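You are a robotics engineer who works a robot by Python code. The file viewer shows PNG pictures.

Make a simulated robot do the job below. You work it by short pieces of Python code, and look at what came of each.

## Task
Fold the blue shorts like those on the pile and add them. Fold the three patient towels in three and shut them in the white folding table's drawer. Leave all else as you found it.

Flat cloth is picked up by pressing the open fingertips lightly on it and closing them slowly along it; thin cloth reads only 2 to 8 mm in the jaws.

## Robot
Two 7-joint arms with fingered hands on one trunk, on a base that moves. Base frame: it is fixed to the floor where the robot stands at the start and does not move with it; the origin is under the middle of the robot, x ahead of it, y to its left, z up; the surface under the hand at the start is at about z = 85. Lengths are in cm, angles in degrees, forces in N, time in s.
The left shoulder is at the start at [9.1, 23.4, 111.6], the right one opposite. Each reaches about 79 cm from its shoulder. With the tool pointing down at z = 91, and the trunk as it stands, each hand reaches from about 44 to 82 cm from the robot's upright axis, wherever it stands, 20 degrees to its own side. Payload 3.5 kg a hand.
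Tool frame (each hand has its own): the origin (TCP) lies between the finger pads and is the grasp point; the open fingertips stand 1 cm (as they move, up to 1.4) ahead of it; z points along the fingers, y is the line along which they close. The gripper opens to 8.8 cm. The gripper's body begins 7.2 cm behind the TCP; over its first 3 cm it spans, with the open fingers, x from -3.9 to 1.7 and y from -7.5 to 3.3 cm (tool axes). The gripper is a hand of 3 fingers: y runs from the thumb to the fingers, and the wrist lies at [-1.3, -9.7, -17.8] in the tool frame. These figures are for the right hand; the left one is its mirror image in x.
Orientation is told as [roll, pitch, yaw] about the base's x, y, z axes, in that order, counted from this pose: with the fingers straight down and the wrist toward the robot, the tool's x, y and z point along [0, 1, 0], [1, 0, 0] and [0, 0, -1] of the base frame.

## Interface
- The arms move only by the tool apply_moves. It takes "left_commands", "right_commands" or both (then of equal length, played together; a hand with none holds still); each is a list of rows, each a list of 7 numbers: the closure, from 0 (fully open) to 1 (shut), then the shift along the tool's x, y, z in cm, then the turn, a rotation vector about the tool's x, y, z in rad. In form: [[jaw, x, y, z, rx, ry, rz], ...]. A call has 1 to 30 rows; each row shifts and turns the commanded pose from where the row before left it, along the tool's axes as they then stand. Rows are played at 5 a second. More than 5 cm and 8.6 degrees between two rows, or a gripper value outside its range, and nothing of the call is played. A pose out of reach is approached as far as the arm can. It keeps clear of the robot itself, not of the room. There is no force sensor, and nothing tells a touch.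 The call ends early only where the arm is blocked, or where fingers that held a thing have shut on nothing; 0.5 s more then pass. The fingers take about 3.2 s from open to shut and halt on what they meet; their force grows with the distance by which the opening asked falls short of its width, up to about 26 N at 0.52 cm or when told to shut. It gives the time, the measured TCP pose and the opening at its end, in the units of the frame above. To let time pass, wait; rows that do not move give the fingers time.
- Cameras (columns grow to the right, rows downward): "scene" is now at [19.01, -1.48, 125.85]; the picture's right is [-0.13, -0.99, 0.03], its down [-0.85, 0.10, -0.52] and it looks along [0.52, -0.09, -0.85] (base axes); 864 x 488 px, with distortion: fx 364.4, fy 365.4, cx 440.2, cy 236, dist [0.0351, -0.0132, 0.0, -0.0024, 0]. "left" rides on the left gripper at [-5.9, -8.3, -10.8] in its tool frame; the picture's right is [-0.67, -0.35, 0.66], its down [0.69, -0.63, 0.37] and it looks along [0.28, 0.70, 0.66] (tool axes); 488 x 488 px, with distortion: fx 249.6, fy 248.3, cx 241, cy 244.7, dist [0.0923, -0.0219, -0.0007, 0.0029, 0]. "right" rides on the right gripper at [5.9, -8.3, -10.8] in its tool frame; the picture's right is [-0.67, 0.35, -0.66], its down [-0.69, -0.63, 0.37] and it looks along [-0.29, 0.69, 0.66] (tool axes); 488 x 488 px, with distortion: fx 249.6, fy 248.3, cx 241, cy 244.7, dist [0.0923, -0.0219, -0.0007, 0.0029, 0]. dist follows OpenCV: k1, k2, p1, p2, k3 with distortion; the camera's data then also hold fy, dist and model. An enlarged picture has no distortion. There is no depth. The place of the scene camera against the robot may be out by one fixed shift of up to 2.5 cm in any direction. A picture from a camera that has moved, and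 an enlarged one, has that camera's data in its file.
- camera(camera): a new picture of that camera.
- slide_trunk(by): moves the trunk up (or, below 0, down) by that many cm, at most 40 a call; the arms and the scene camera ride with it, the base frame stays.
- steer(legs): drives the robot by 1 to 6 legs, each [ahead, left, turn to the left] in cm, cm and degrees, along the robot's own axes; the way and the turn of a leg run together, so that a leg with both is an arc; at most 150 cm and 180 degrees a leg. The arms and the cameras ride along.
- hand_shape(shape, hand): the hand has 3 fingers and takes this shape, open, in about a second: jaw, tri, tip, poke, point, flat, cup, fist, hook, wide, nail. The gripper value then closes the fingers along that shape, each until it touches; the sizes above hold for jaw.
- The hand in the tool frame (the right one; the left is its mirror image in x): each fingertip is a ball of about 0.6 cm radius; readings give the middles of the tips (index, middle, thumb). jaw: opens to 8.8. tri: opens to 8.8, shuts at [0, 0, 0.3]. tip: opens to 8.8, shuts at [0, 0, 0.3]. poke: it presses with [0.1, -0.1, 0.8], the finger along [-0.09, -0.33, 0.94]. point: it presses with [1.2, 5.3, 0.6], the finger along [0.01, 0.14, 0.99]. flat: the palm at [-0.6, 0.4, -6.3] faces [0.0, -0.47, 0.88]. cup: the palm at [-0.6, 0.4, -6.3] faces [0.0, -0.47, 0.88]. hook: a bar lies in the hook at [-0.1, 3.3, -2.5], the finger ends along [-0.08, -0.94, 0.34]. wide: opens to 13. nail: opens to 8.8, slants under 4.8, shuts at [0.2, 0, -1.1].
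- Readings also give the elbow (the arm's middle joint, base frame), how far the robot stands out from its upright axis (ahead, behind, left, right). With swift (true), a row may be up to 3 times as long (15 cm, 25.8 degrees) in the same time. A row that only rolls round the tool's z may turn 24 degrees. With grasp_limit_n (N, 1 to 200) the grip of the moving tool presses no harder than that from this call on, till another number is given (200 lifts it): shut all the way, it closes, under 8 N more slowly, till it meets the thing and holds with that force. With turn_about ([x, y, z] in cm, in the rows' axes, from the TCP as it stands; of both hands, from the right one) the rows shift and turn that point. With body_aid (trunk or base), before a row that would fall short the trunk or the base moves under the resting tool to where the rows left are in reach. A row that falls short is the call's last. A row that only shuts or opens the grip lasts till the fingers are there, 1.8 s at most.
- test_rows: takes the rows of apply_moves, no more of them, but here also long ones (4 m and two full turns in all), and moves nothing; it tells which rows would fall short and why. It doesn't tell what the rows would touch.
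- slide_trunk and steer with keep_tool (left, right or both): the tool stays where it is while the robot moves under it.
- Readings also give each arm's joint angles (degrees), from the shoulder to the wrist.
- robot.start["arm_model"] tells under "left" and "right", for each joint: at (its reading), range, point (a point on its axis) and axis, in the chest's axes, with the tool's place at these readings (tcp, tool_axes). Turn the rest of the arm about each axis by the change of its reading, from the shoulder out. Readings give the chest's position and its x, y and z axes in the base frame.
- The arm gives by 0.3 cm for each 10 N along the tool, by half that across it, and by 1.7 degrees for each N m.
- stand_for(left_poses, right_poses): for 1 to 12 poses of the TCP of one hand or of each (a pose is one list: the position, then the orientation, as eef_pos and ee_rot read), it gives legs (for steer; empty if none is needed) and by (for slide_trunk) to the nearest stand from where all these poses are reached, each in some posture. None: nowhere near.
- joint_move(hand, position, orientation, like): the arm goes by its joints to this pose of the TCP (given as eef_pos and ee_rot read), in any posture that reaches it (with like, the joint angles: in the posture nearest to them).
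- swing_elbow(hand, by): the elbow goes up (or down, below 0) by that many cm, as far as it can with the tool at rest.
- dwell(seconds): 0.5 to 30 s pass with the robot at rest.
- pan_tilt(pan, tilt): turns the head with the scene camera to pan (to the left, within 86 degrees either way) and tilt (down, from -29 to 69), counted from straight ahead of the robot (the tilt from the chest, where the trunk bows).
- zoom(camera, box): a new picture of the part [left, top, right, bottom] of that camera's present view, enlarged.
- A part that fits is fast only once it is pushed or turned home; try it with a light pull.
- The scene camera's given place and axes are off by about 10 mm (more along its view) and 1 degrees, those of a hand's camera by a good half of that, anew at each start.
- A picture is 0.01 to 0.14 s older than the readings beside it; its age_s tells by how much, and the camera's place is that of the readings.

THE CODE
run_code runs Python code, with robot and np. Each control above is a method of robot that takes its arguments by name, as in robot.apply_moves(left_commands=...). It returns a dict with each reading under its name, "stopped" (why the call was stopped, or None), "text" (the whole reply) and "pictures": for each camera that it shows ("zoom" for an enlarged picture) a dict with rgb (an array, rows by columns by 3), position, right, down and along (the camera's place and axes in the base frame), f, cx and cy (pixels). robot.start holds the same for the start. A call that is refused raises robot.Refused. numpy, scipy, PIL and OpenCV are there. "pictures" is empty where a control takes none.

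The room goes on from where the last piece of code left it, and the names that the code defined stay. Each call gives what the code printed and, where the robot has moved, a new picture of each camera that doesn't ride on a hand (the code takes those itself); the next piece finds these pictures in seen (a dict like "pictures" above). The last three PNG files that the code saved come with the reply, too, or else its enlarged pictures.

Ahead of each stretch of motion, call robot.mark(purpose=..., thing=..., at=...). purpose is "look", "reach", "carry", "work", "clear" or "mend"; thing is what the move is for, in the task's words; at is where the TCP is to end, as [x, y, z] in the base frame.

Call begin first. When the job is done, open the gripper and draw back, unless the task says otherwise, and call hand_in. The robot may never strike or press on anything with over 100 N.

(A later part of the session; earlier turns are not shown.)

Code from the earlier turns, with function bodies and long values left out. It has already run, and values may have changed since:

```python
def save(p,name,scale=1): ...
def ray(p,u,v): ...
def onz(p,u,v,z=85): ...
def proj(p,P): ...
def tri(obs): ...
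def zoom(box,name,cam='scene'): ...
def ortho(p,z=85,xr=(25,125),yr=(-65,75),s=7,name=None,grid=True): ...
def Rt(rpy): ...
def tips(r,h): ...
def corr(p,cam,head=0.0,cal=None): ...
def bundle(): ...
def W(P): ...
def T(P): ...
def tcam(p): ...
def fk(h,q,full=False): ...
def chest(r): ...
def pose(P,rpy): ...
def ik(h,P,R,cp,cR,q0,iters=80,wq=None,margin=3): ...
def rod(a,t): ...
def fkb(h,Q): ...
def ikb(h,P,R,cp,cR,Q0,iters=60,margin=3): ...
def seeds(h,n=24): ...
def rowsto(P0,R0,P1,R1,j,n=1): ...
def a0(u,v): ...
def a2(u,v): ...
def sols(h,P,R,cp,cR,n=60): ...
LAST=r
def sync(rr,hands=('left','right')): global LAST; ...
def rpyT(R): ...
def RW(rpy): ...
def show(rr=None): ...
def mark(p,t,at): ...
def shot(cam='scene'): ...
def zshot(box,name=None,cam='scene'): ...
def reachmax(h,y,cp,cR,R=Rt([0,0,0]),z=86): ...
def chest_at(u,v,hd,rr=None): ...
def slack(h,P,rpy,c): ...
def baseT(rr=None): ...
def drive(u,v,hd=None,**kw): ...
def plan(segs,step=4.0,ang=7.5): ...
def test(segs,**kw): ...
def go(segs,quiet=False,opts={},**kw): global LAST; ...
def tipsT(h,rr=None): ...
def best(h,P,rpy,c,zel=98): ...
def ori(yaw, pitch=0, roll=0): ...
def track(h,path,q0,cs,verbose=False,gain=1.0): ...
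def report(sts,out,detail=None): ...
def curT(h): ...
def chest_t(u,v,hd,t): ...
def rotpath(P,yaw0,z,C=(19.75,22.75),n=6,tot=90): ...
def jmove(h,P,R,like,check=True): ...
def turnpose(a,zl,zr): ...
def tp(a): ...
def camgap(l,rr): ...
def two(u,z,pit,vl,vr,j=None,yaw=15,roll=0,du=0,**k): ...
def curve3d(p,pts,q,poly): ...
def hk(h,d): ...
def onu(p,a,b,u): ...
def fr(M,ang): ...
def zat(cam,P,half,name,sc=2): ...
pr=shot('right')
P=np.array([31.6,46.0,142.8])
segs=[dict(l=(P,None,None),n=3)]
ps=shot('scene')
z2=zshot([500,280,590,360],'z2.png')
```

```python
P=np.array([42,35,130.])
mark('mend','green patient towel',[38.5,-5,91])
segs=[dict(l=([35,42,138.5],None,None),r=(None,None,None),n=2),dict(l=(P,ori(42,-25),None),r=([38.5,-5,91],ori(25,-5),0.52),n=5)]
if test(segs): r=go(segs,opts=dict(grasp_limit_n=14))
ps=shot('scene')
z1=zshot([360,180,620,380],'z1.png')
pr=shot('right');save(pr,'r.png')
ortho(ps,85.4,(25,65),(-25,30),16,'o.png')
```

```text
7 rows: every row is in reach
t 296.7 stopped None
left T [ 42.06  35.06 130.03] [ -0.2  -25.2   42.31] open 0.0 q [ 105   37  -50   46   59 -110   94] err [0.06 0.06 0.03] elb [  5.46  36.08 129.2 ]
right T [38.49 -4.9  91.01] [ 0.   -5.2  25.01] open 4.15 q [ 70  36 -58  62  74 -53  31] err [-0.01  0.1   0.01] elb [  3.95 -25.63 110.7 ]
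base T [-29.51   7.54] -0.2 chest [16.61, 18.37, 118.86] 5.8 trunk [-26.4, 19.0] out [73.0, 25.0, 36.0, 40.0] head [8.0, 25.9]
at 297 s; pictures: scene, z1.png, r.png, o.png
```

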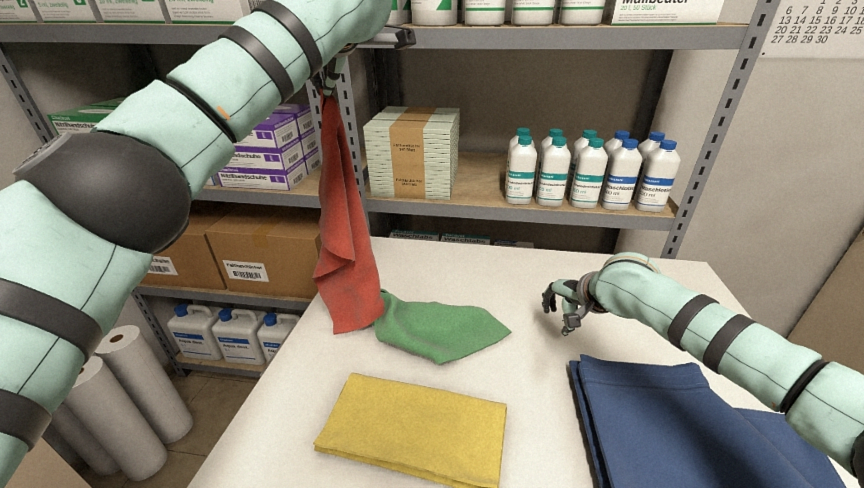

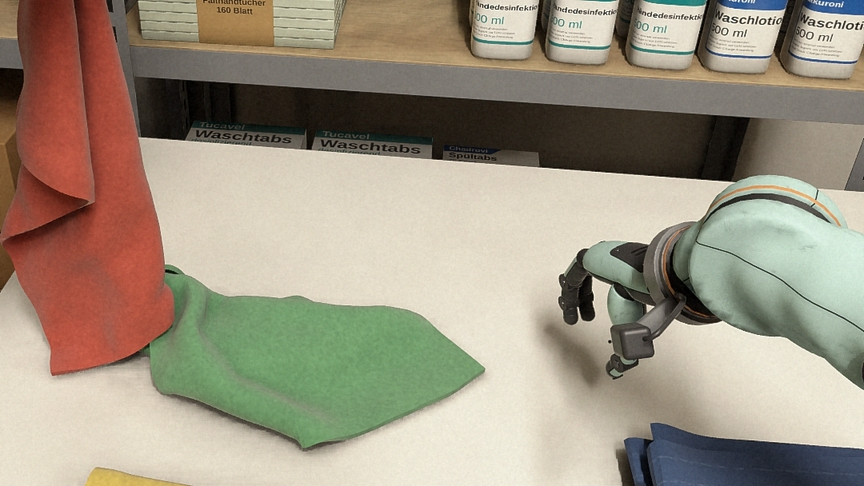

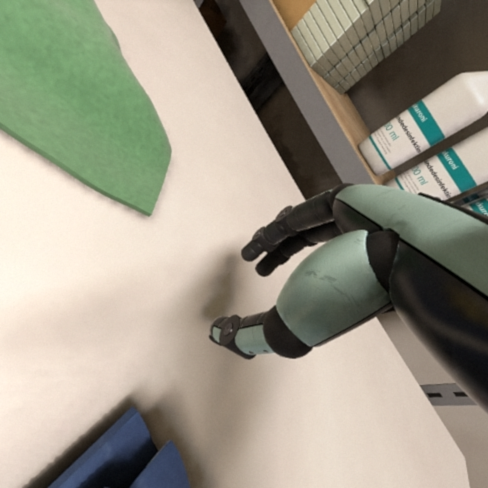

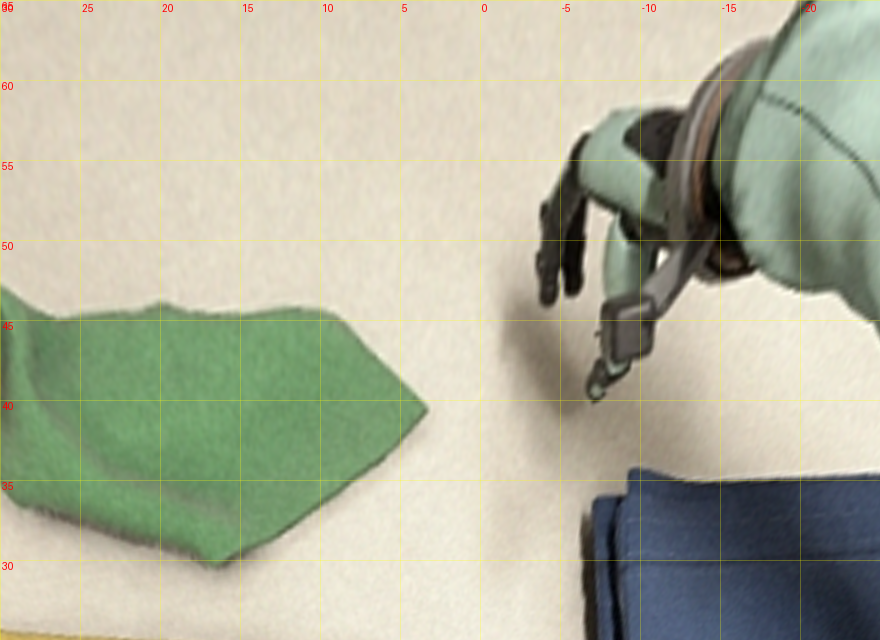

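```python
z1=zshot([340,275,430,345],'z1.png')
zl=zshot([200,220,340,360],'zl.png','left')
pl=shot('left');save(pl,'l.png')
print(tipsT('left'))
```

```text
[[ 42.86  34.95 129.95]
 [ 41.81  36.02 130.  ]
 [ 41.72  35.1  129.78]]
at 298 s; pictures: z1.png, zl.png, l.png
```

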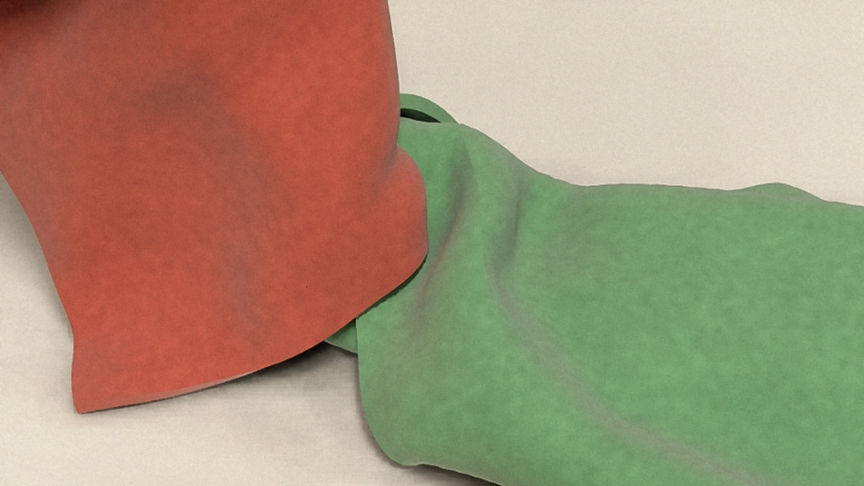

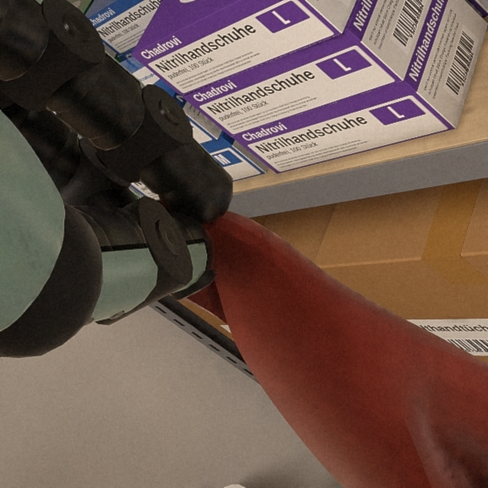

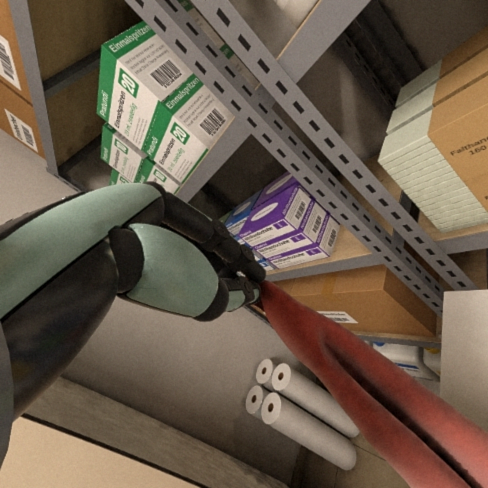

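```python
mark('mend','green patient towel',[39.2,4.6,86.1])
segs=[dict(r=([39.2,3.5,90.5],ori(80,-12),0.48),n=7)]
if test(segs): r=go(segs)
pr=shot('right');save(pr,'r.png')
print(proj(pr,[40,30,90]))
z=zat('right',[40,30,89],50,'zr.png')
ortho(pr,85.45,(30,50),(-5,20),30,'o.png')
```

```text
8 rows: right hand would fall short: row 6, 7, 8 (row 6: the arm is stretched; short by 0.7 cm and 5.0 degrees; the last pose is in reach with the trunk moved by -20.0 cm; with body_aid the robot looks for a place from which the rows are in reach)
[[  -0.45 -162.01]]
at 298 s; pictures: scene, r.png, zr.png, o.png
```

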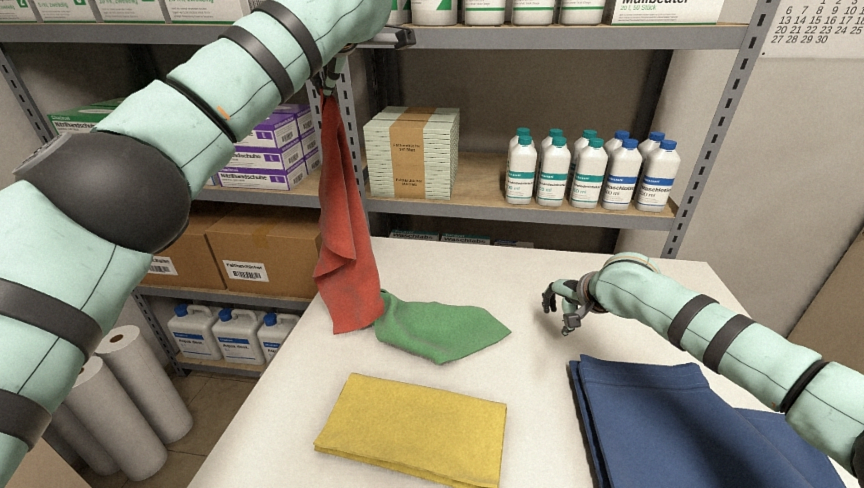

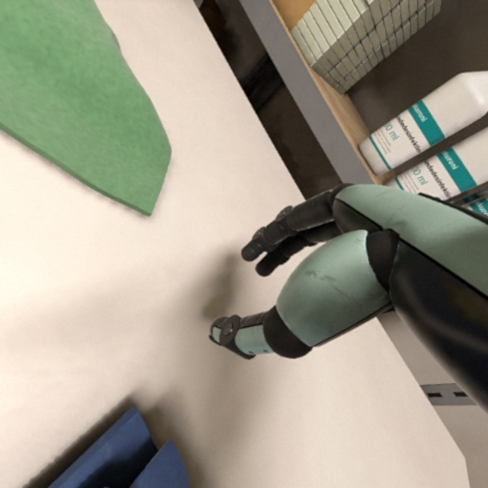

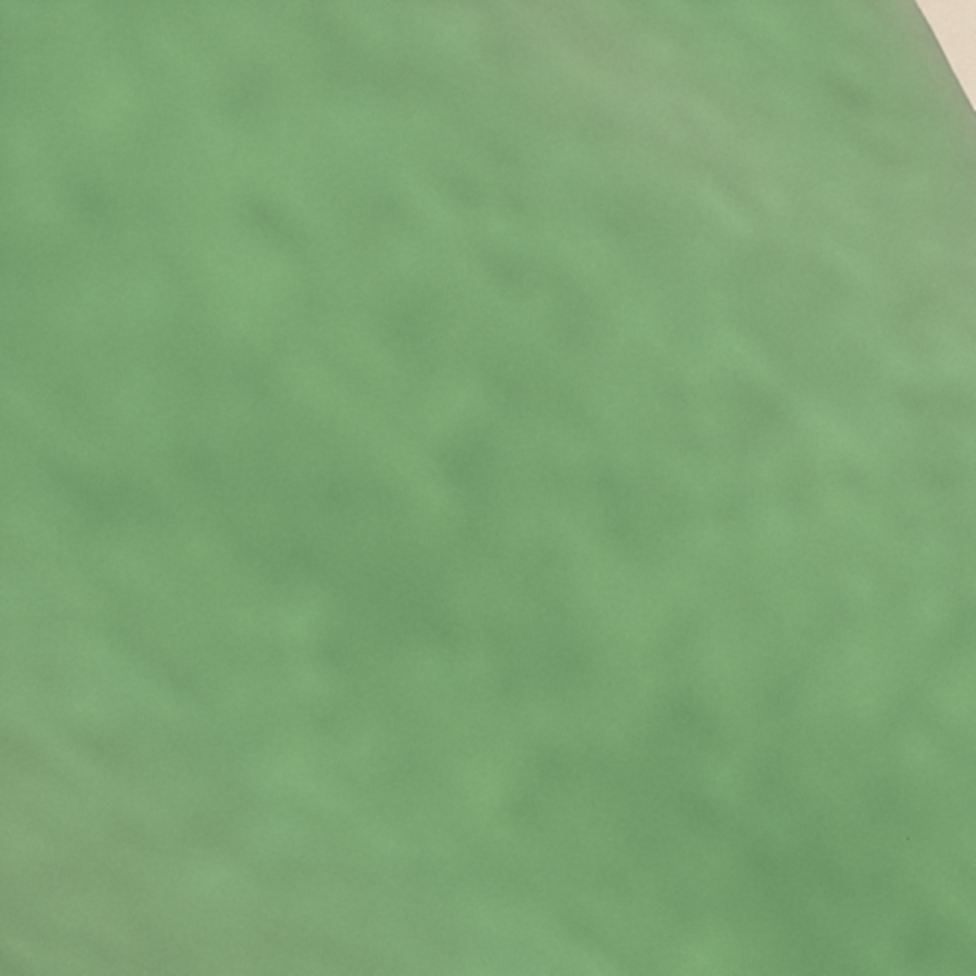

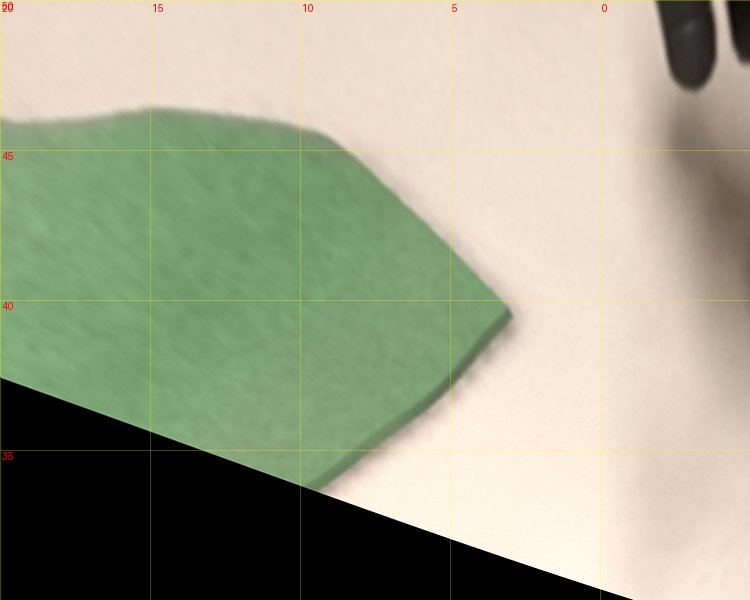

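```python
u0,v0,h0=baseT()
sts=[(u0,v0,h0,t) for t in (8,4,0,-3)]
cs=[chest_t(*s) for s in sts]
for yaw,pit,roll in [(80,-8,0),(65,-8,0),(55,-8,0),(45,-8,0),(70,-8,15),(70,-8,-15)]:
    path=[(T(LAST['right_eef_pos']),ori(25,-5)),([39.2,3.5,90.5],ori(yaw,pit,roll)),([39.3,4.5,86.1],ori(yaw,pit,roll)),([45,-25,98],ori(60,-25))]
    print(yaw,pit,roll);report(sts,track('right',path,LAST['right_joint angles'],cs))
```

```text
80 -8 0
(np.float64(-29.508731216405952), np.float64(7.542213375158919), np.float64(-0.18946546399090636), 8) 55/110 X X X
(np.float64(-29.508731216405952), np.float64(7.542213375158919), np.float64(-0.18946546399090636), 4) 62/108 X X X
(np.float64(-29.508731216405952), np.float64(7.542213375158919), np.float64(-0.18946546399090636), 0) 67/105 8/109 X X
(np.float64(-29.508731216405952), np.float64(7.542213375158919), np.float64(-0.18946546399090636), -3) 62/103 30/104 25/102 X
65 -8 0
(np.float64(-29.508731216405952), np.float64(7.542213375158919), np.float64(-0.18946546399090636), 8) 55/110 X X X
(np.float64(-29.508731216405952), np.float64(7.542213375158919), np.float64(-0.18946546399090636), 4) 62/108 20/109 X X
(np.float64(-29.508731216405952), np.float64(7.542213375158919), np.float64(-0.18946546399090636), 0) 67/105 41/105 35/103 X
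(np.float64(-29.508731216405952), np.float64(7.542213375158919), np.float64(-0.18946546399090636), -3) 62/103 51/102 48/100 X
55 -8 0
(np.float64(-29.508731216405952), np.float64(7.542213375158919), np.float64(-0.18946546399090636), 8) 55/110 9/113 X X
(np.float64(-29.508731216405952), np.float64(7.542213375158919), np.float64(-0.18946546399090636), 4) 62/108 39/107 29/106 X
(np.float64(-29.508731216405952), np.float64(7.542213375158919), np.float64(-0.18946546399090636), 0) 67/105 51/104 47/102 X
(np.float64(-29.508731216405952), np.float64(7.542213375158919), np.float64(-0.18946546399090636), -3) 62/103 57/102 54/99 X
45 -8 0
(np.float64(-29.508731216405952), np.float64(7.542213375158919), np.float64(-0.18946546399090636), 8) 55/110 32/110 9/110 X
(np.float64(-29.508731216405952), np.float64(7.542213375158919), np.float64(-0.18946546399090636), 4) 62/108 49/107 41/105 X
(np.float64(-29.508731216405952), np.float64(7.542213375158919), np.float64(-0.18946546399090636), 0) 67/105 55/104 51/102 X
(np.float64(-29.508731216405952), np.float64(7.542213375158919), np.float64(-0.18946546399090636), -3) 62/103 59/102 56/99 X
70 -8 15
(np.float64(-29.508731216405952), np.float64(7.542213375158919), np.float64(-0.18946546399090636), 8) 55/110 X X X
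(np.float64(-29.508731216405952), np.float64(7.542213375158919), np.float64(-0.18946546399090636), 4) 62/108 X X X
(np.float64(-29.508731216405952), np.float64(7.542213375158919), np.float64(-0.18946546399090636), 0) 67/105 X X X
(np.float64(-29.508731216405952), np.float64(7.542213375158919), np.float64(-0.18946546399090636), -3) 62/103 X X X
70 -8 -15
(np.float64(-29.508731216405952), np.float64(7.542213375158919), np.float64(-0.18946546399090636), 8) 55/110 29/110 9/110 X
(np.float64(-29.508731216405952), np.float64(7.542213375158919), np.float64(-0.18946546399090636), 4) 62/108 47/106 39/105 X
(np.float64(-29.508731216405952), np.float64(7.542213375158919), np.float64(-0.18946546399090636), 0) 67/105 55/104 51/101 X
(np.float64(-29.508731216405952), np.float64(7.542213375158919), np.float64(-0.18946546399090636), -3) 62/103 59/101 56/99 X
at 298 s; pictures: none, as the robot has not moved
```

```python
mark('mend','green patient towel',[39.2,3.5,90.5])
r=robot.slide_trunk(by=-8,keep_tool='both');sync(r);show()
segs=[dict(r=([39.0,3.3,90.5],ori(72,-14,-8),0.48),n=7)]
if test(segs): r=go(segs)
pr=shot('right');save(pr,'r.png')
print(proj(pr,[40,30,90]))
z=zat('right',[40,30,89],50,'zr.png')
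ortho(pr,85.45,(30,50),(-5,20),30,'o.png')
```

```text
t 299.9 stopped None
left T [ 42.02  35.07 130.18] [ -0.3  -25.3   42.31] open 0.0 q [ 121   37  -49   37   60 -113   87] err [0. 0. 0.] elb [  6.7   33.74 125.7 ]
right T [38.51 -4.94 91.15] [-0.1  -5.2  25.01] open 4.15 q [ 79  47 -55  79  79 -67  43] err [0. 0. 0.] elb [  6.41 -29.27 105.9 ]
base T [-29.51   7.54] -0.2 chest [19.38, 17.52, 110.46] 11.3 trunk [-18.4, 27.0] out [73.0, 25.0, 34.0, 44.0] head [8.0, 25.9]
7 rows: every row is in reach
t 302.1 stopped None
left T [ 42.09  35.11 130.06] [ -0.3  -25.2   42.31] open 0.0 q [ 121   37  -49   37   60 -113   87] err [ 0.07  0.04 -0.12] elb [  6.7   33.74 125.6 ]
right T [38.95  3.46 90.41] [ -7.5  -14.    72.21] open 4.46 q [ 77  32 -43  58 110 -65 -30] err [-0.05  0.16 -0.09] elb [  8.01 -22.83 102.7 ]
base T [-29.51   7.54] -0.2 chest [19.42, 17.53, 110.45] 11.4 trunk [-18.4, 27.0] out [73.0, 25.0, 34.0, 38.0] head [8.0, 25.9]
[[240.   118.61]]
at 302 s; pictures: scene, r.png, zr.png, o.png
```

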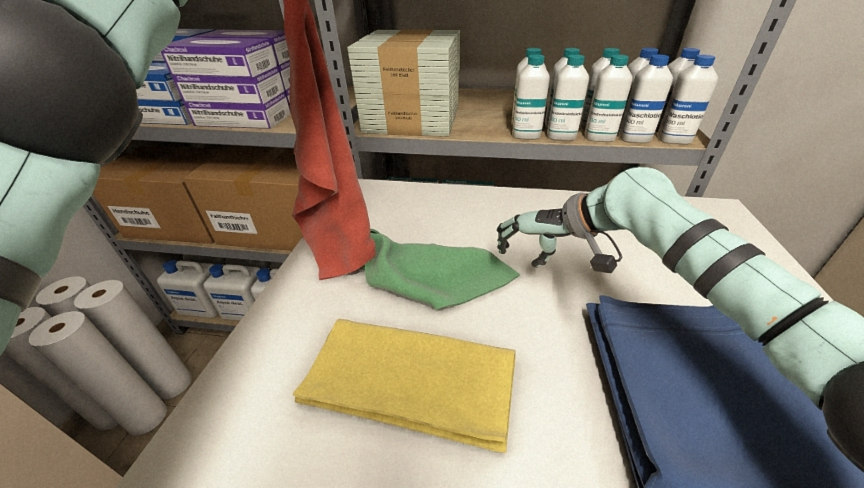

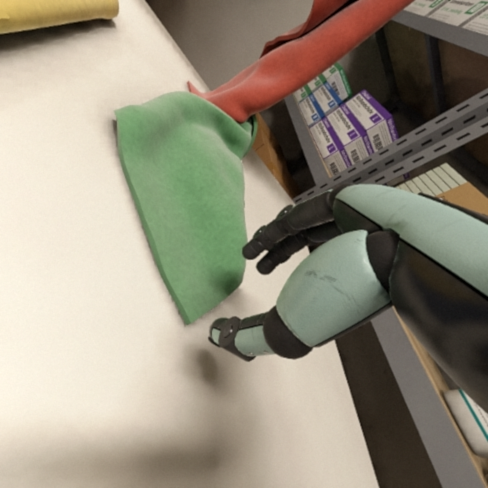

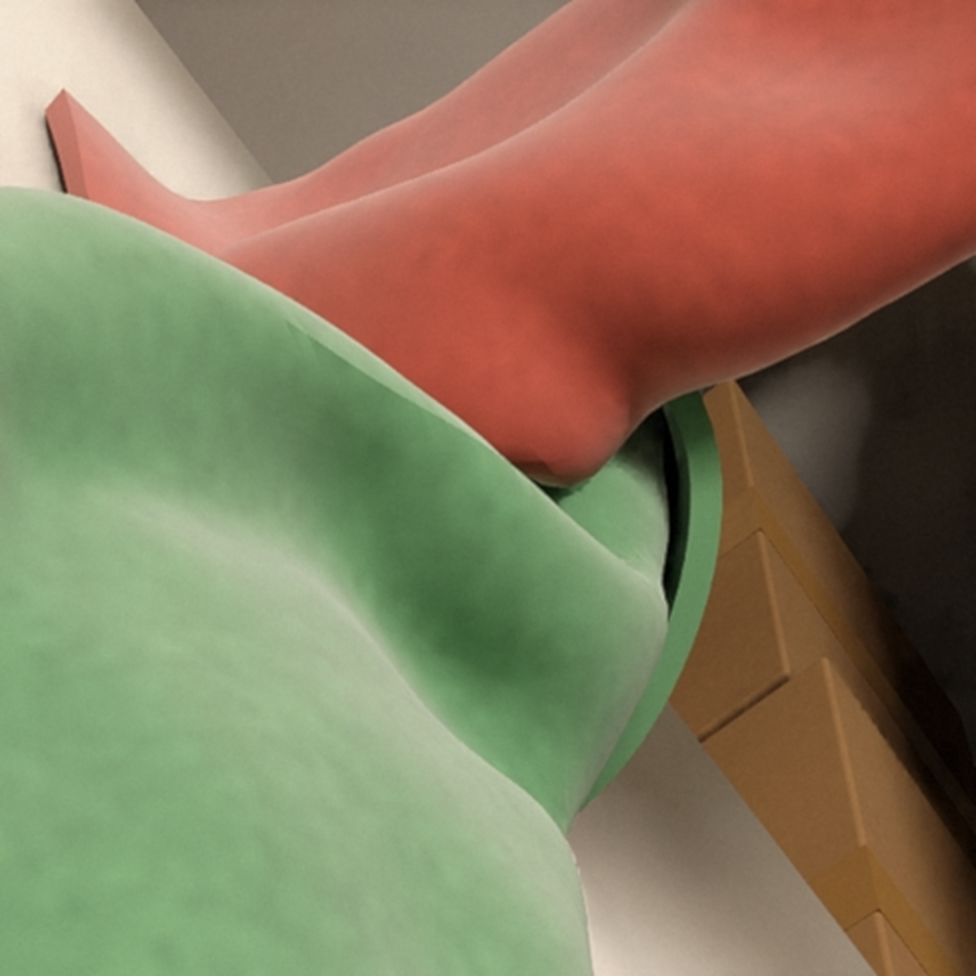

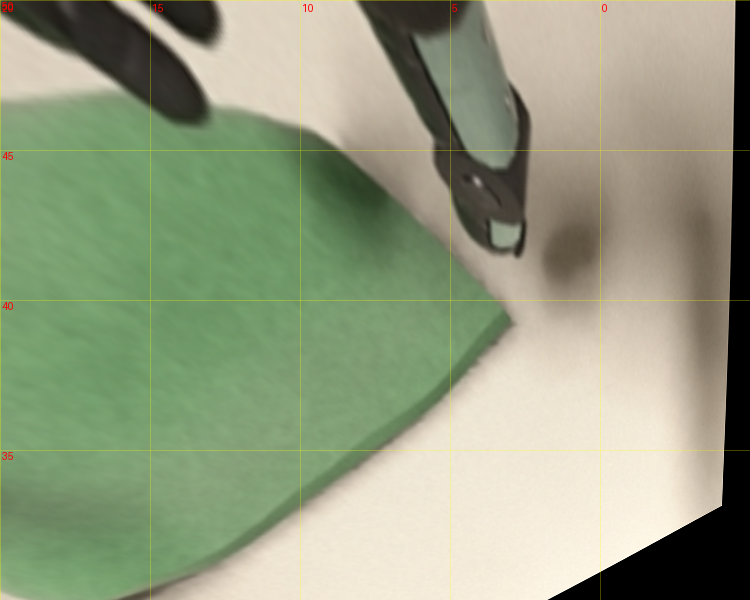

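```python
mark('mend','green patient towel',[39.7,4.45,86.0])
R=ori(70,-5,-3)
segs=[dict(r=([39.7,4.35,87.2],R,0.48),n=2),dict(r=([39.7,4.35,86.0],R,0.48),n=2)]
if test(segs): r=go(segs,opts=dict(grasp_limit_n=14))
print(tipsT('right'))
zr=zshot([150,190,350,390],'zr0.png','right')
```

```text
4 rows: every row is in reach
t 303.3 stopped None
left T [ 41.96  35.16 130.08] [ -0.3  -25.2   42.31] open 0.0 q [ 121   37  -49   37   60 -113   86] err [-0.06  0.1  -0.1 ] elb [  6.73  33.64 125.6 ]
right T [39.7   4.51 86.19] [-2.7  -4.8  69.81] open 4.46 q [ 84  22 -46  37 110 -71 -32] err [0.   0.16 0.19] elb [  9.18 -16.72 104.1 ]
base T [-29.51   7.54] -0.2 chest [19.27, 17.62, 110.48] 11.3 trunk [-18.4, 27.0] out [73.0, 25.0, 34.0, 32.0] head [8.0, 25.9]
[[40.19  7.35 86.08]
 [41.6   6.84 86.16]
 [38.78  1.79 85.76]]
at 304 s; pictures: scene, zr0.png
```

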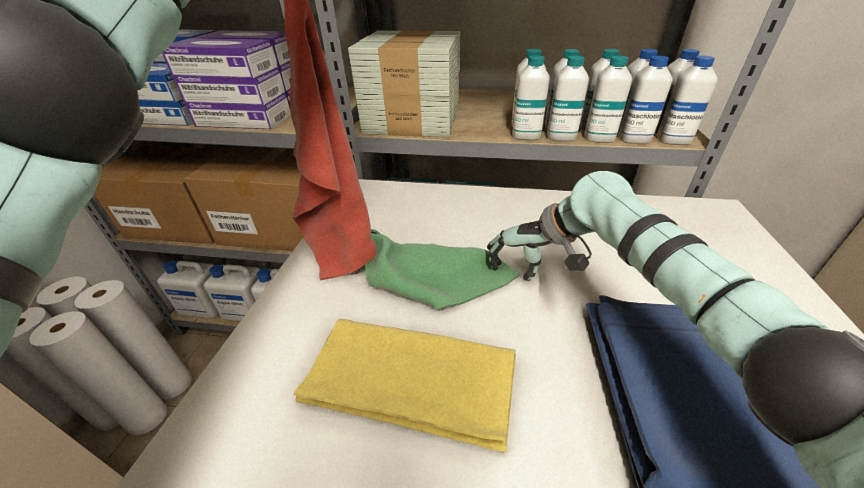

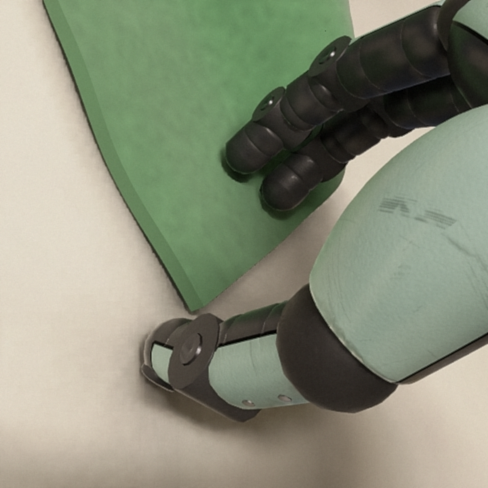

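```python
segs=[dict(r=([39.7,4.35,85.95],ori(70,-4,-3),1.0),n=11),dict(r=(None,None,1.0),n=2)]
r=go(segs,opts=dict(grasp_limit_n=14))
print(tipsT('right'))
zr=zshot([150,190,350,390],'zr0.png','right')
z1=zshot([480,230,560,300],'z1.png')
```

```text
t 306.9 stopped None
left T [ 42.03  35.14 130.05] [ -0.3  -25.2   42.31] open 0.0 q [ 121   37  -49   37   60 -113   86] err [ 0.01  0.08 -0.13] elb [  6.73  33.64 125.6 ]
right T [39.82  4.52 86.1 ] [-2.9  -4.4  69.81] open 0.81 q [ 84  22 -47  37 110 -71 -32] err [0.12 0.17 0.15] elb [  9.25 -16.6  104.2 ]
base T [-29.51   7.54] -0.2 chest [19.35, 17.59, 110.46] 11.3 trunk [-18.4, 27.0] out [73.0, 25.0, 34.0, 32.0] head [8.0, 25.9]
[[39.61  5.55 85.92]
 [41.02  5.04 86.05]
 [39.43  4.12 85.93]]
at 307 s; pictures: scene, zr0.png, z1.png
```

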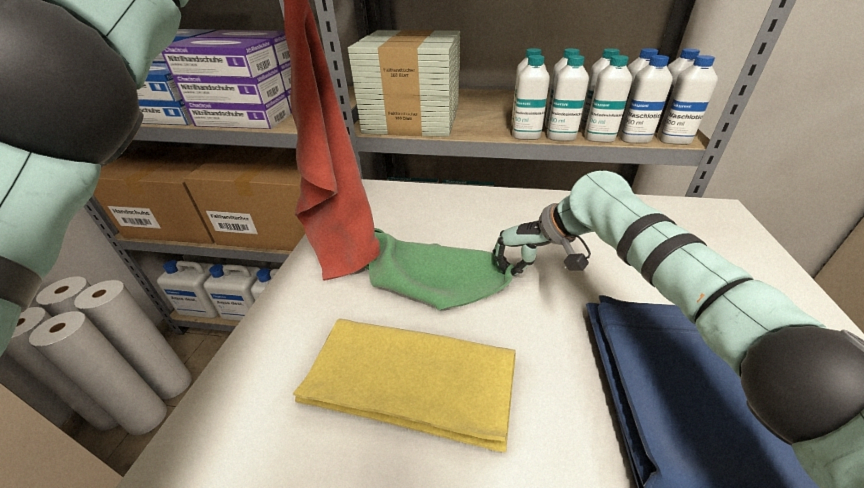

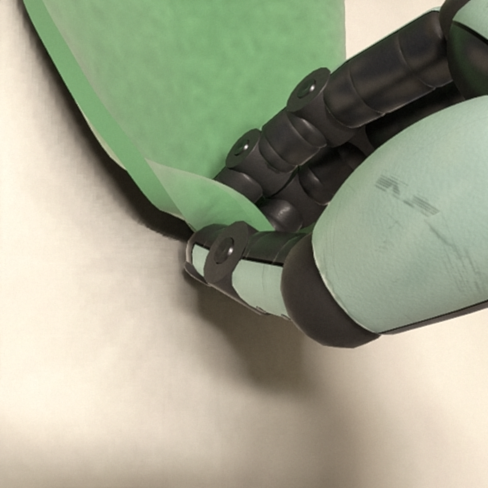

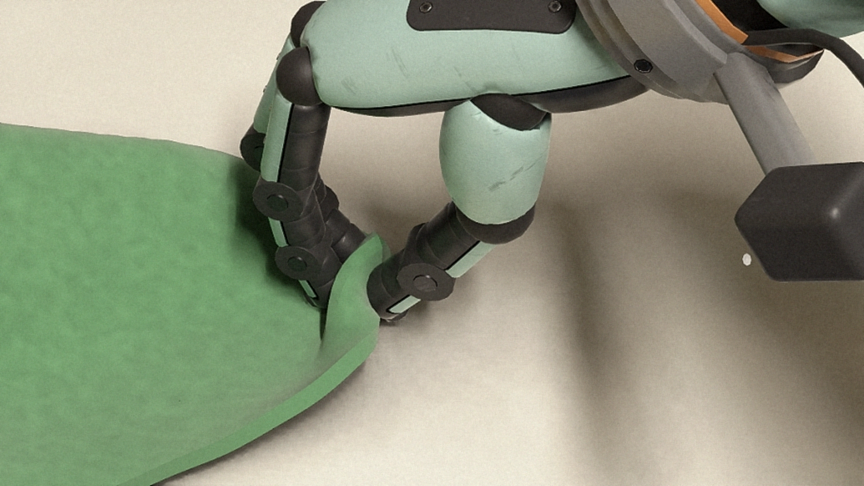

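```python
mark('mend','green patient towel',[44,-28,92])
segs=[dict(l=([42,34,130.5],None,None),r=([40.5,2,90],ori(66,-12,-3),None),n=2),dict(l=([42,29,131],None,None),r=([44,-28,92],ori(25,-22,0),None),step=3.5)]
if test(segs): r=go(segs,opts=dict(grasp_limit_n=14))
ps=shot('scene')
z1=zshot([360,100,620,290],'z1.png')
pr=shot('right');save(pr,'r.png')
```

```text
11 rows: every row is in reach
t 310.4 stopped None
left T [ 42.21  28.91 130.99] [ -0.1  -25.1   42.21] open 0.0 q [ 130   23  -52   14   56 -104   81] err [ 0.21 -0.09 -0.01] elb [  4.96  25.37 128.2 ]
right T [ 43.94 -27.96  91.88] [  0.3  -21.7   24.91] open 0.62 q [ 64  58 -35  57 106 -48 -17] err [-0.06  0.04 -0.12] elb [  1.27 -36.06 103.6 ]
base T [-29.51   7.54] -0.2 chest [19.37, 17.42, 110.45] 11.4 trunk [-18.4, 27.0] out [77.0, 25.0, 30.0, 51.0] head [8.0, 25.9]
at 311 s; pictures: scene, z1.png, r.png
```

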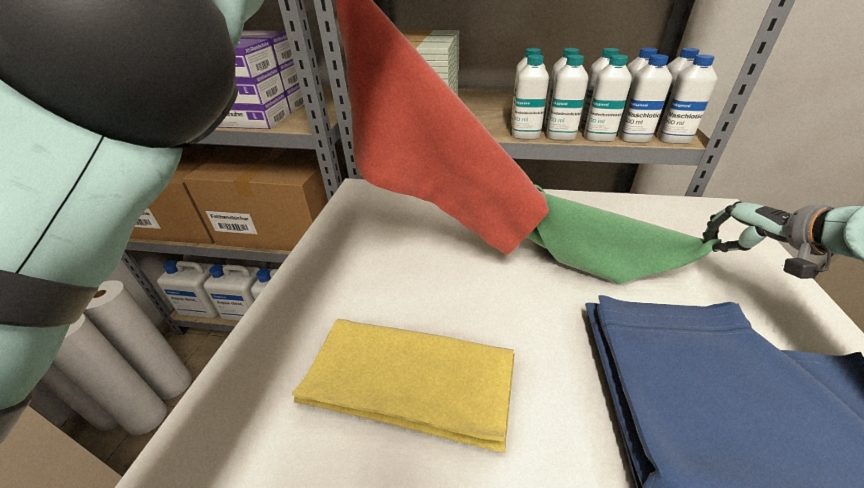

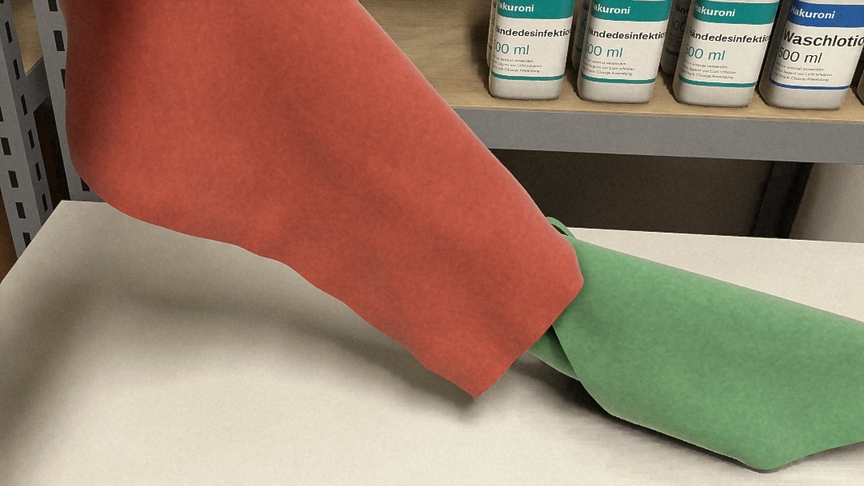

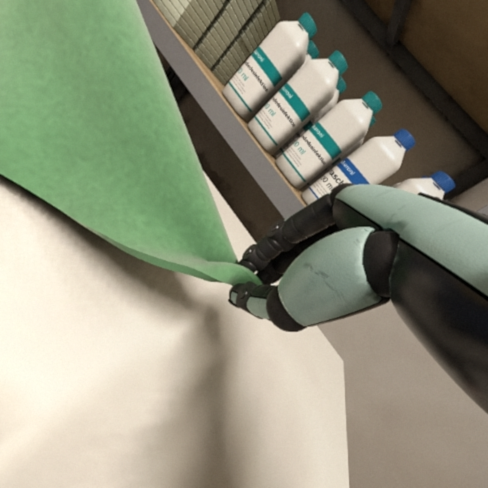

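```python
mark('mend','red patient towel',[41,33,131])
segs=[dict(l=([41,33,131],None,None),r=([44,-32,91.5],None,None),n=6)]
if test(segs): r=go(segs,opts=dict(grasp_limit_n=14))
ps=shot('scene')
z1=zshot([460,130,620,290],'z1.png')
pl=shot('left');save(pl,'l.png')
```

```text
6 rows: every row is in reach
t 313.1 stopped None
left T [ 41.07  32.93 130.84] [ -0.2  -25.1   42.11] open 0.0 q [ 121   36  -46   39   60 -118   89] err [ 0.07 -0.07 -0.16] elb [  6.77  32.82 125.8 ]
right T [ 43.93 -31.87  91.36] [  0.4  -21.8   25.01] open 0.65 q [ 64  56 -30  48 112 -52 -28] err [-0.07  0.13 -0.14] elb [  1.47 -35.69 103.5 ]
base T [-29.51   7.54] -0.2 chest [19.36, 17.44, 110.53] 11.3 trunk [-18.4, 27.0] out [77.0, 25.0, 33.0, 53.0] head [8.0, 25.9]
at 314 s; pictures: scene, z1.png, l.png
```

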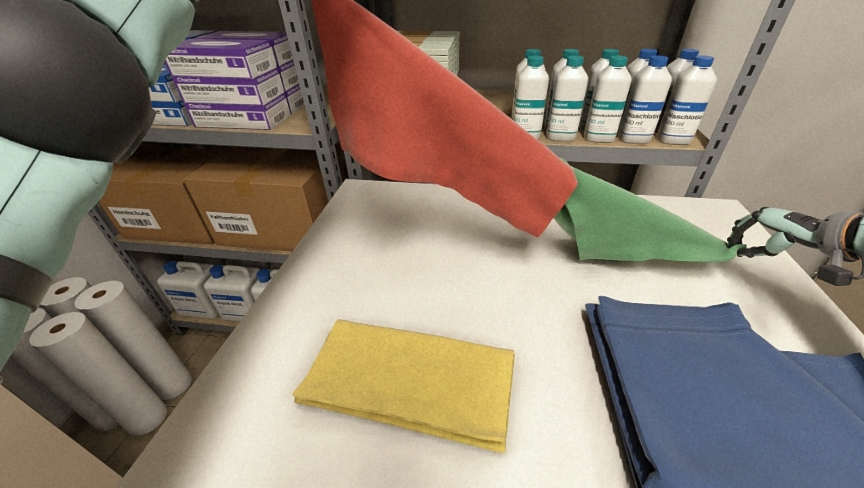

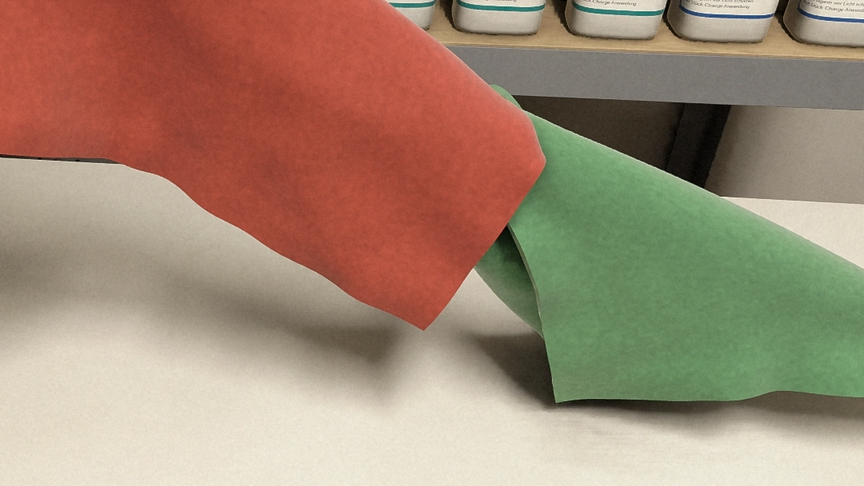

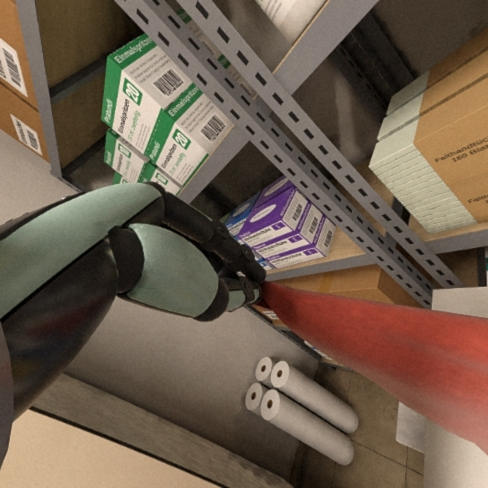

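```python
mark('mend','red patient towel',[41,35.5,131.5])
segs=[dict(l=([41,35.5,131.5],None,None),r=([44,-33.5,91],None,None),n=5)]
if test(segs): r=go(segs,opts=dict(grasp_limit_n=14))
ps=shot('scene')
z1=zshot([460,110,620,270],'z1.png')
pl=shot('left');save(pl,'l.png')
```

```text
5 rows: every row is in reach
t 315.4 stopped None
left T [ 41.11  35.27 131.31] [ -0.3  -25.    42.21] open 0.0 q [ 121   38  -46   38   60 -116   86] err [ 0.11 -0.23 -0.19] elb [  6.49  34.09 126.  ]
right T [ 43.96 -33.26  90.96] [  0.5  -21.9   25.01] open 0.65 q [ 65  55 -28  44 115 -54 -32] err [-0.04  0.24 -0.04] elb [  1.76 -35.28 103.5 ]
base T [-29.51   7.54] -0.2 chest [19.34, 17.46, 110.54] 11.3 trunk [-18.4, 27.0] out [77.0, 25.0, 34.0, 54.0] head [8.0, 25.9]
at 316 s; pictures: scene, z1.png, l.png
```

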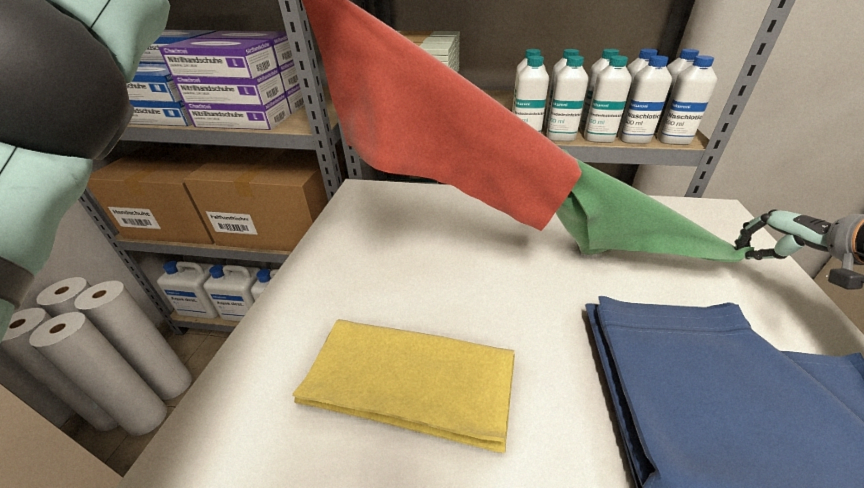

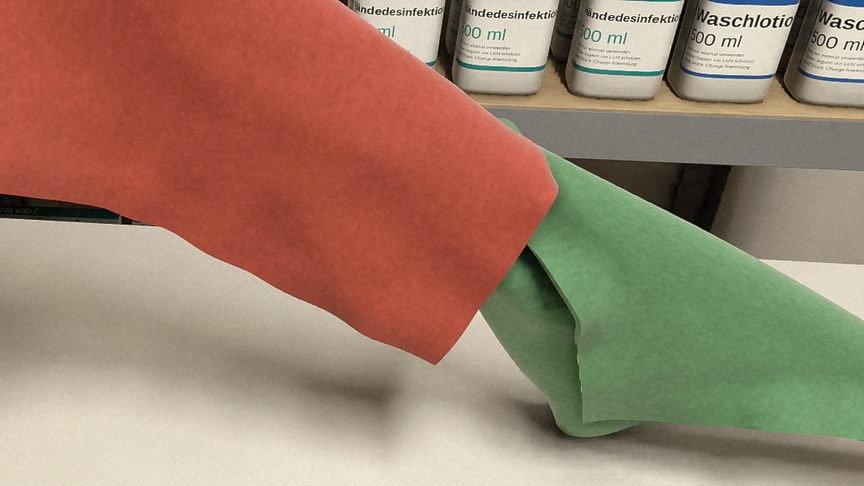

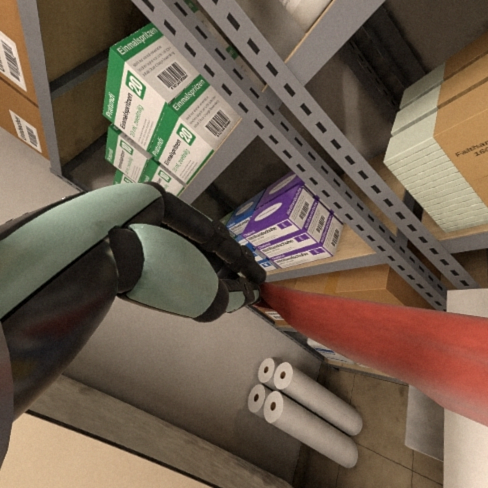

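```python
mark('mend','red patient towel',[41,37.7,132.5])
segs=[dict(l=([41,37.7,132.7],None,None),r=(None,None,None),n=5)]
if test(segs): r=go(segs,opts=dict(grasp_limit_n=14))
ps=shot('scene')
z1=zshot([460,110,620,270],'z1.png')
pl=shot('left');save(pl,'l.png')
```

```text
5 rows: every row is in reach
t 317.9 stopped None
left T [ 41.2   37.34 132.43] [ -0.3  -24.9   42.01] open 0.0 q [ 123   38  -46   34   58 -111   81] err [ 0.2  -0.36 -0.27] elb [  5.98  34.04 127.  ]
right T [ 43.98 -33.12  91.09] [  0.6  -22.1   25.11] open 0.62 q [ 65  55 -28  44 115 -54 -32] err [-0.02  0.38  0.09] elb [  1.76 -35.28 103.5 ]
base T [-29.51   7.54] -0.2 chest [19.34, 17.45, 110.54] 11.3 trunk [-18.4, 27.0] out [77.0, 25.0, 34.0, 54.0] head [8.0, 25.9]
at 319 s; pictures: scene, z1.png, l.png
```

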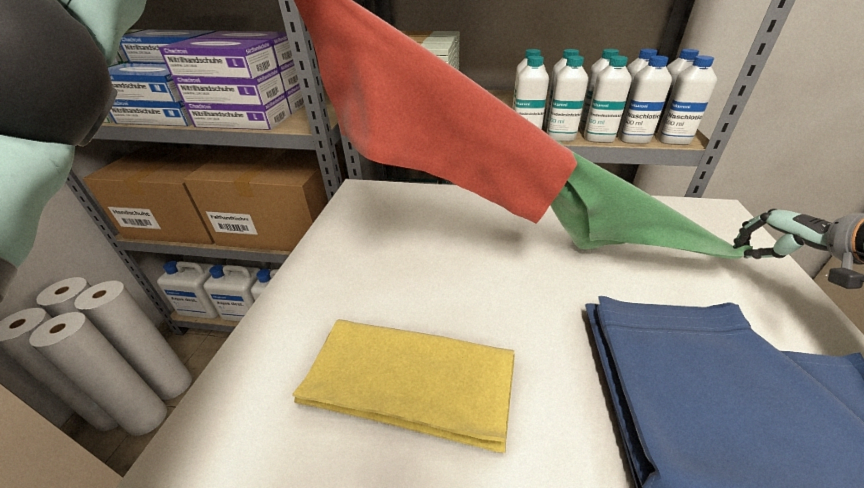

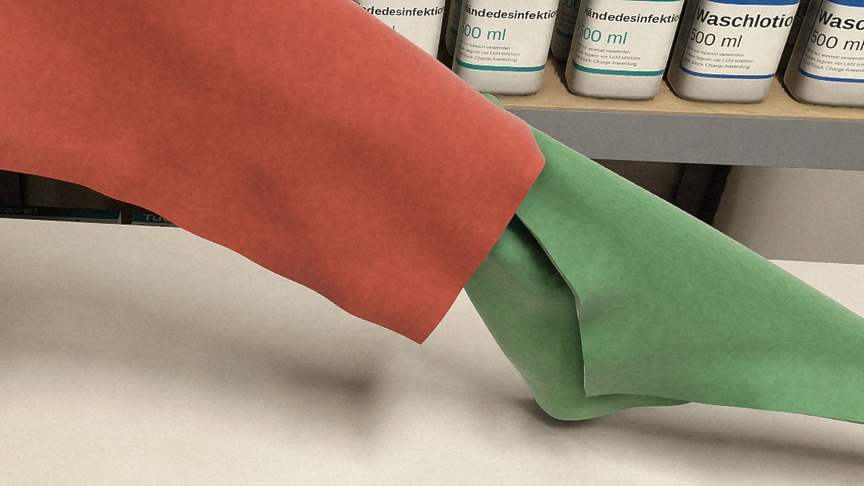

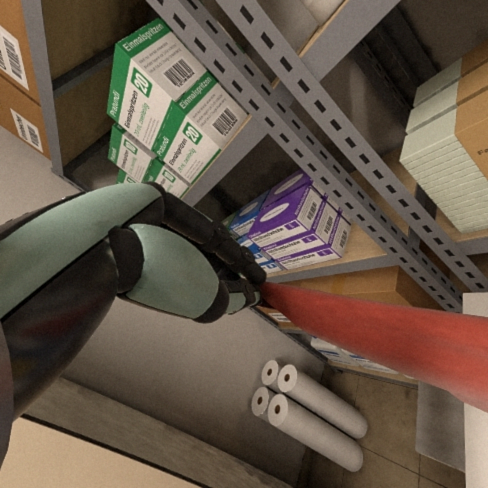

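```python
za=zshot([535,125,605,195],'za.png')
r=robot.dwell(seconds=4);LAST=r;show(r)
zb=zshot([535,125,605,195],'zb.png')
```

```text
t 322.6 stopped None
left T [ 41.22  37.32 132.44] [ -0.3  -24.9   42.01] open 0.0 q [ 123   38  -46   34   58 -111   81] err [ 0.22 -0.38 -0.26] elb [  5.98  34.04 127.  ]
right T [ 43.99 -33.12  91.08] [  0.7  -22.1   25.11] open 0.62 q [ 65  55 -28  44 115 -54 -32] err [-0.01  0.38  0.08] elb [  1.76 -35.28 103.5 ]
base T [-29.51   7.54] -0.2 chest [19.34, 17.44, 110.54] 11.3 trunk [-18.4, 27.0] out [77.0, 25.0, 34.0, 54.0] head [8.0, 25.9]
at 323 s; pictures: scene, za.png, zb.png
```

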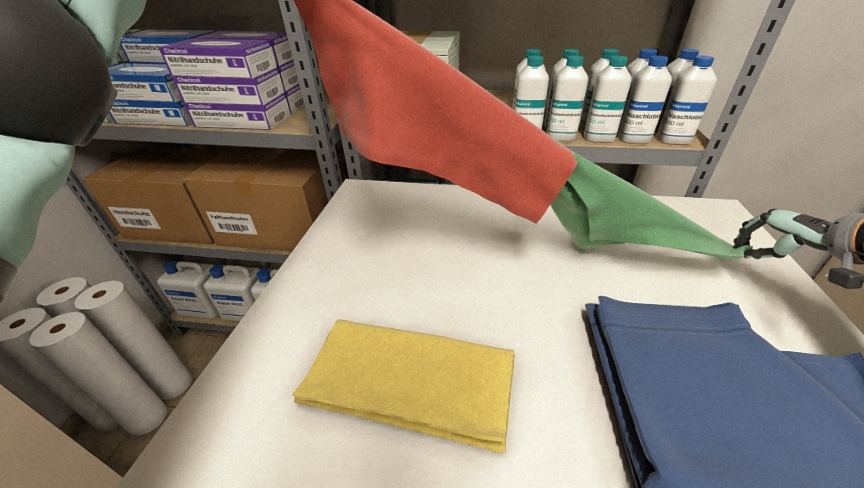

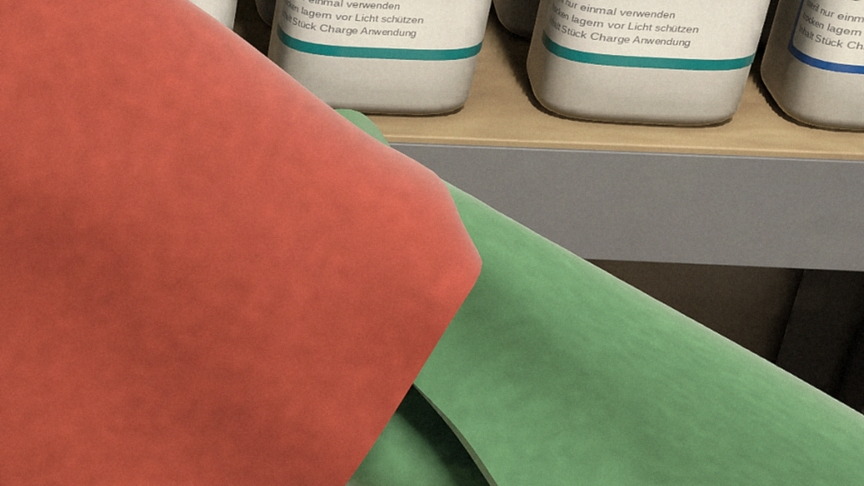

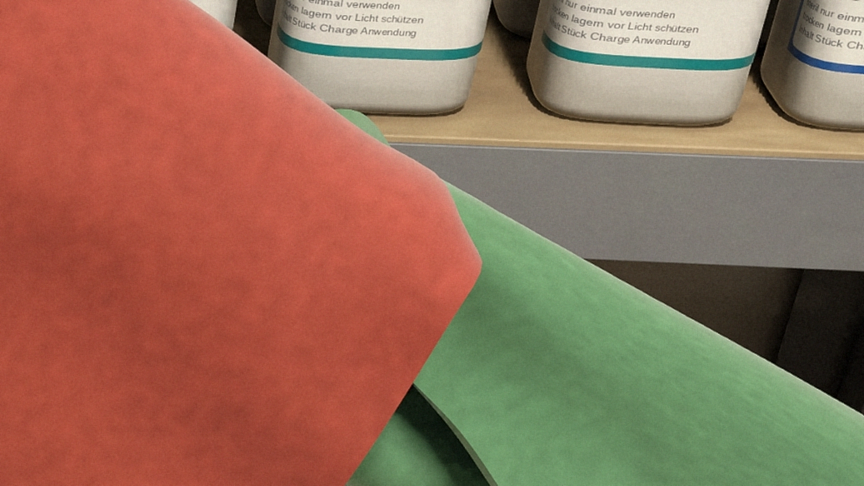

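```python
mark('mend','red and green patient towels',[33,43,101])
segs=[dict(l=([42,37,128],None,None),r=([44.5,-31,94],None,None),n=3),
      dict(l=([48,44.5,119],ori(30,-25),None),r=([49,-24.5,104.5],ori(30,-30),None),n=5),
      dict(l=([42,44,108],ori(20,-25),None),r=([43,-24.5,99],ori(35,-28),None),n=4),
      dict(l=([32,43,100],ori(10,-25),None),r=([36,-24,96.5],ori(40,-25),None),n=4)]
if test(segs): r=go(segs,opts=dict(grasp_limit_n=14))
ps=shot('scene')
z1=zshot([330,160,630,330],'z1.png')
```

```text
16 rows: every row is in reach
t 327.0 stopped None
left T [31.86 43.18 99.97] [  0.3  -24.4    9.71] open 0.0 q [ 59  85 -42 112  56 -69  86] err [-0.14  0.18 -0.03] elb [ -7.79  58.7  111.3 ]
right T [ 35.95 -23.96  96.46] [  0.1  -25.    39.81] open 0.62 q [ 53  67 -26  80 118 -53 -20] err [-0.05  0.04 -0.04] elb [ -3.95 -40.57 104.  ]
base T [-29.51   7.54] -0.2 chest [19.25, 17.58, 110.62] 11.2 trunk [-18.4, 27.0] out [68.0, 25.0, 58.0, 55.0] head [8.0, 25.9]
at 327 s; pictures: scene, z1.png
```

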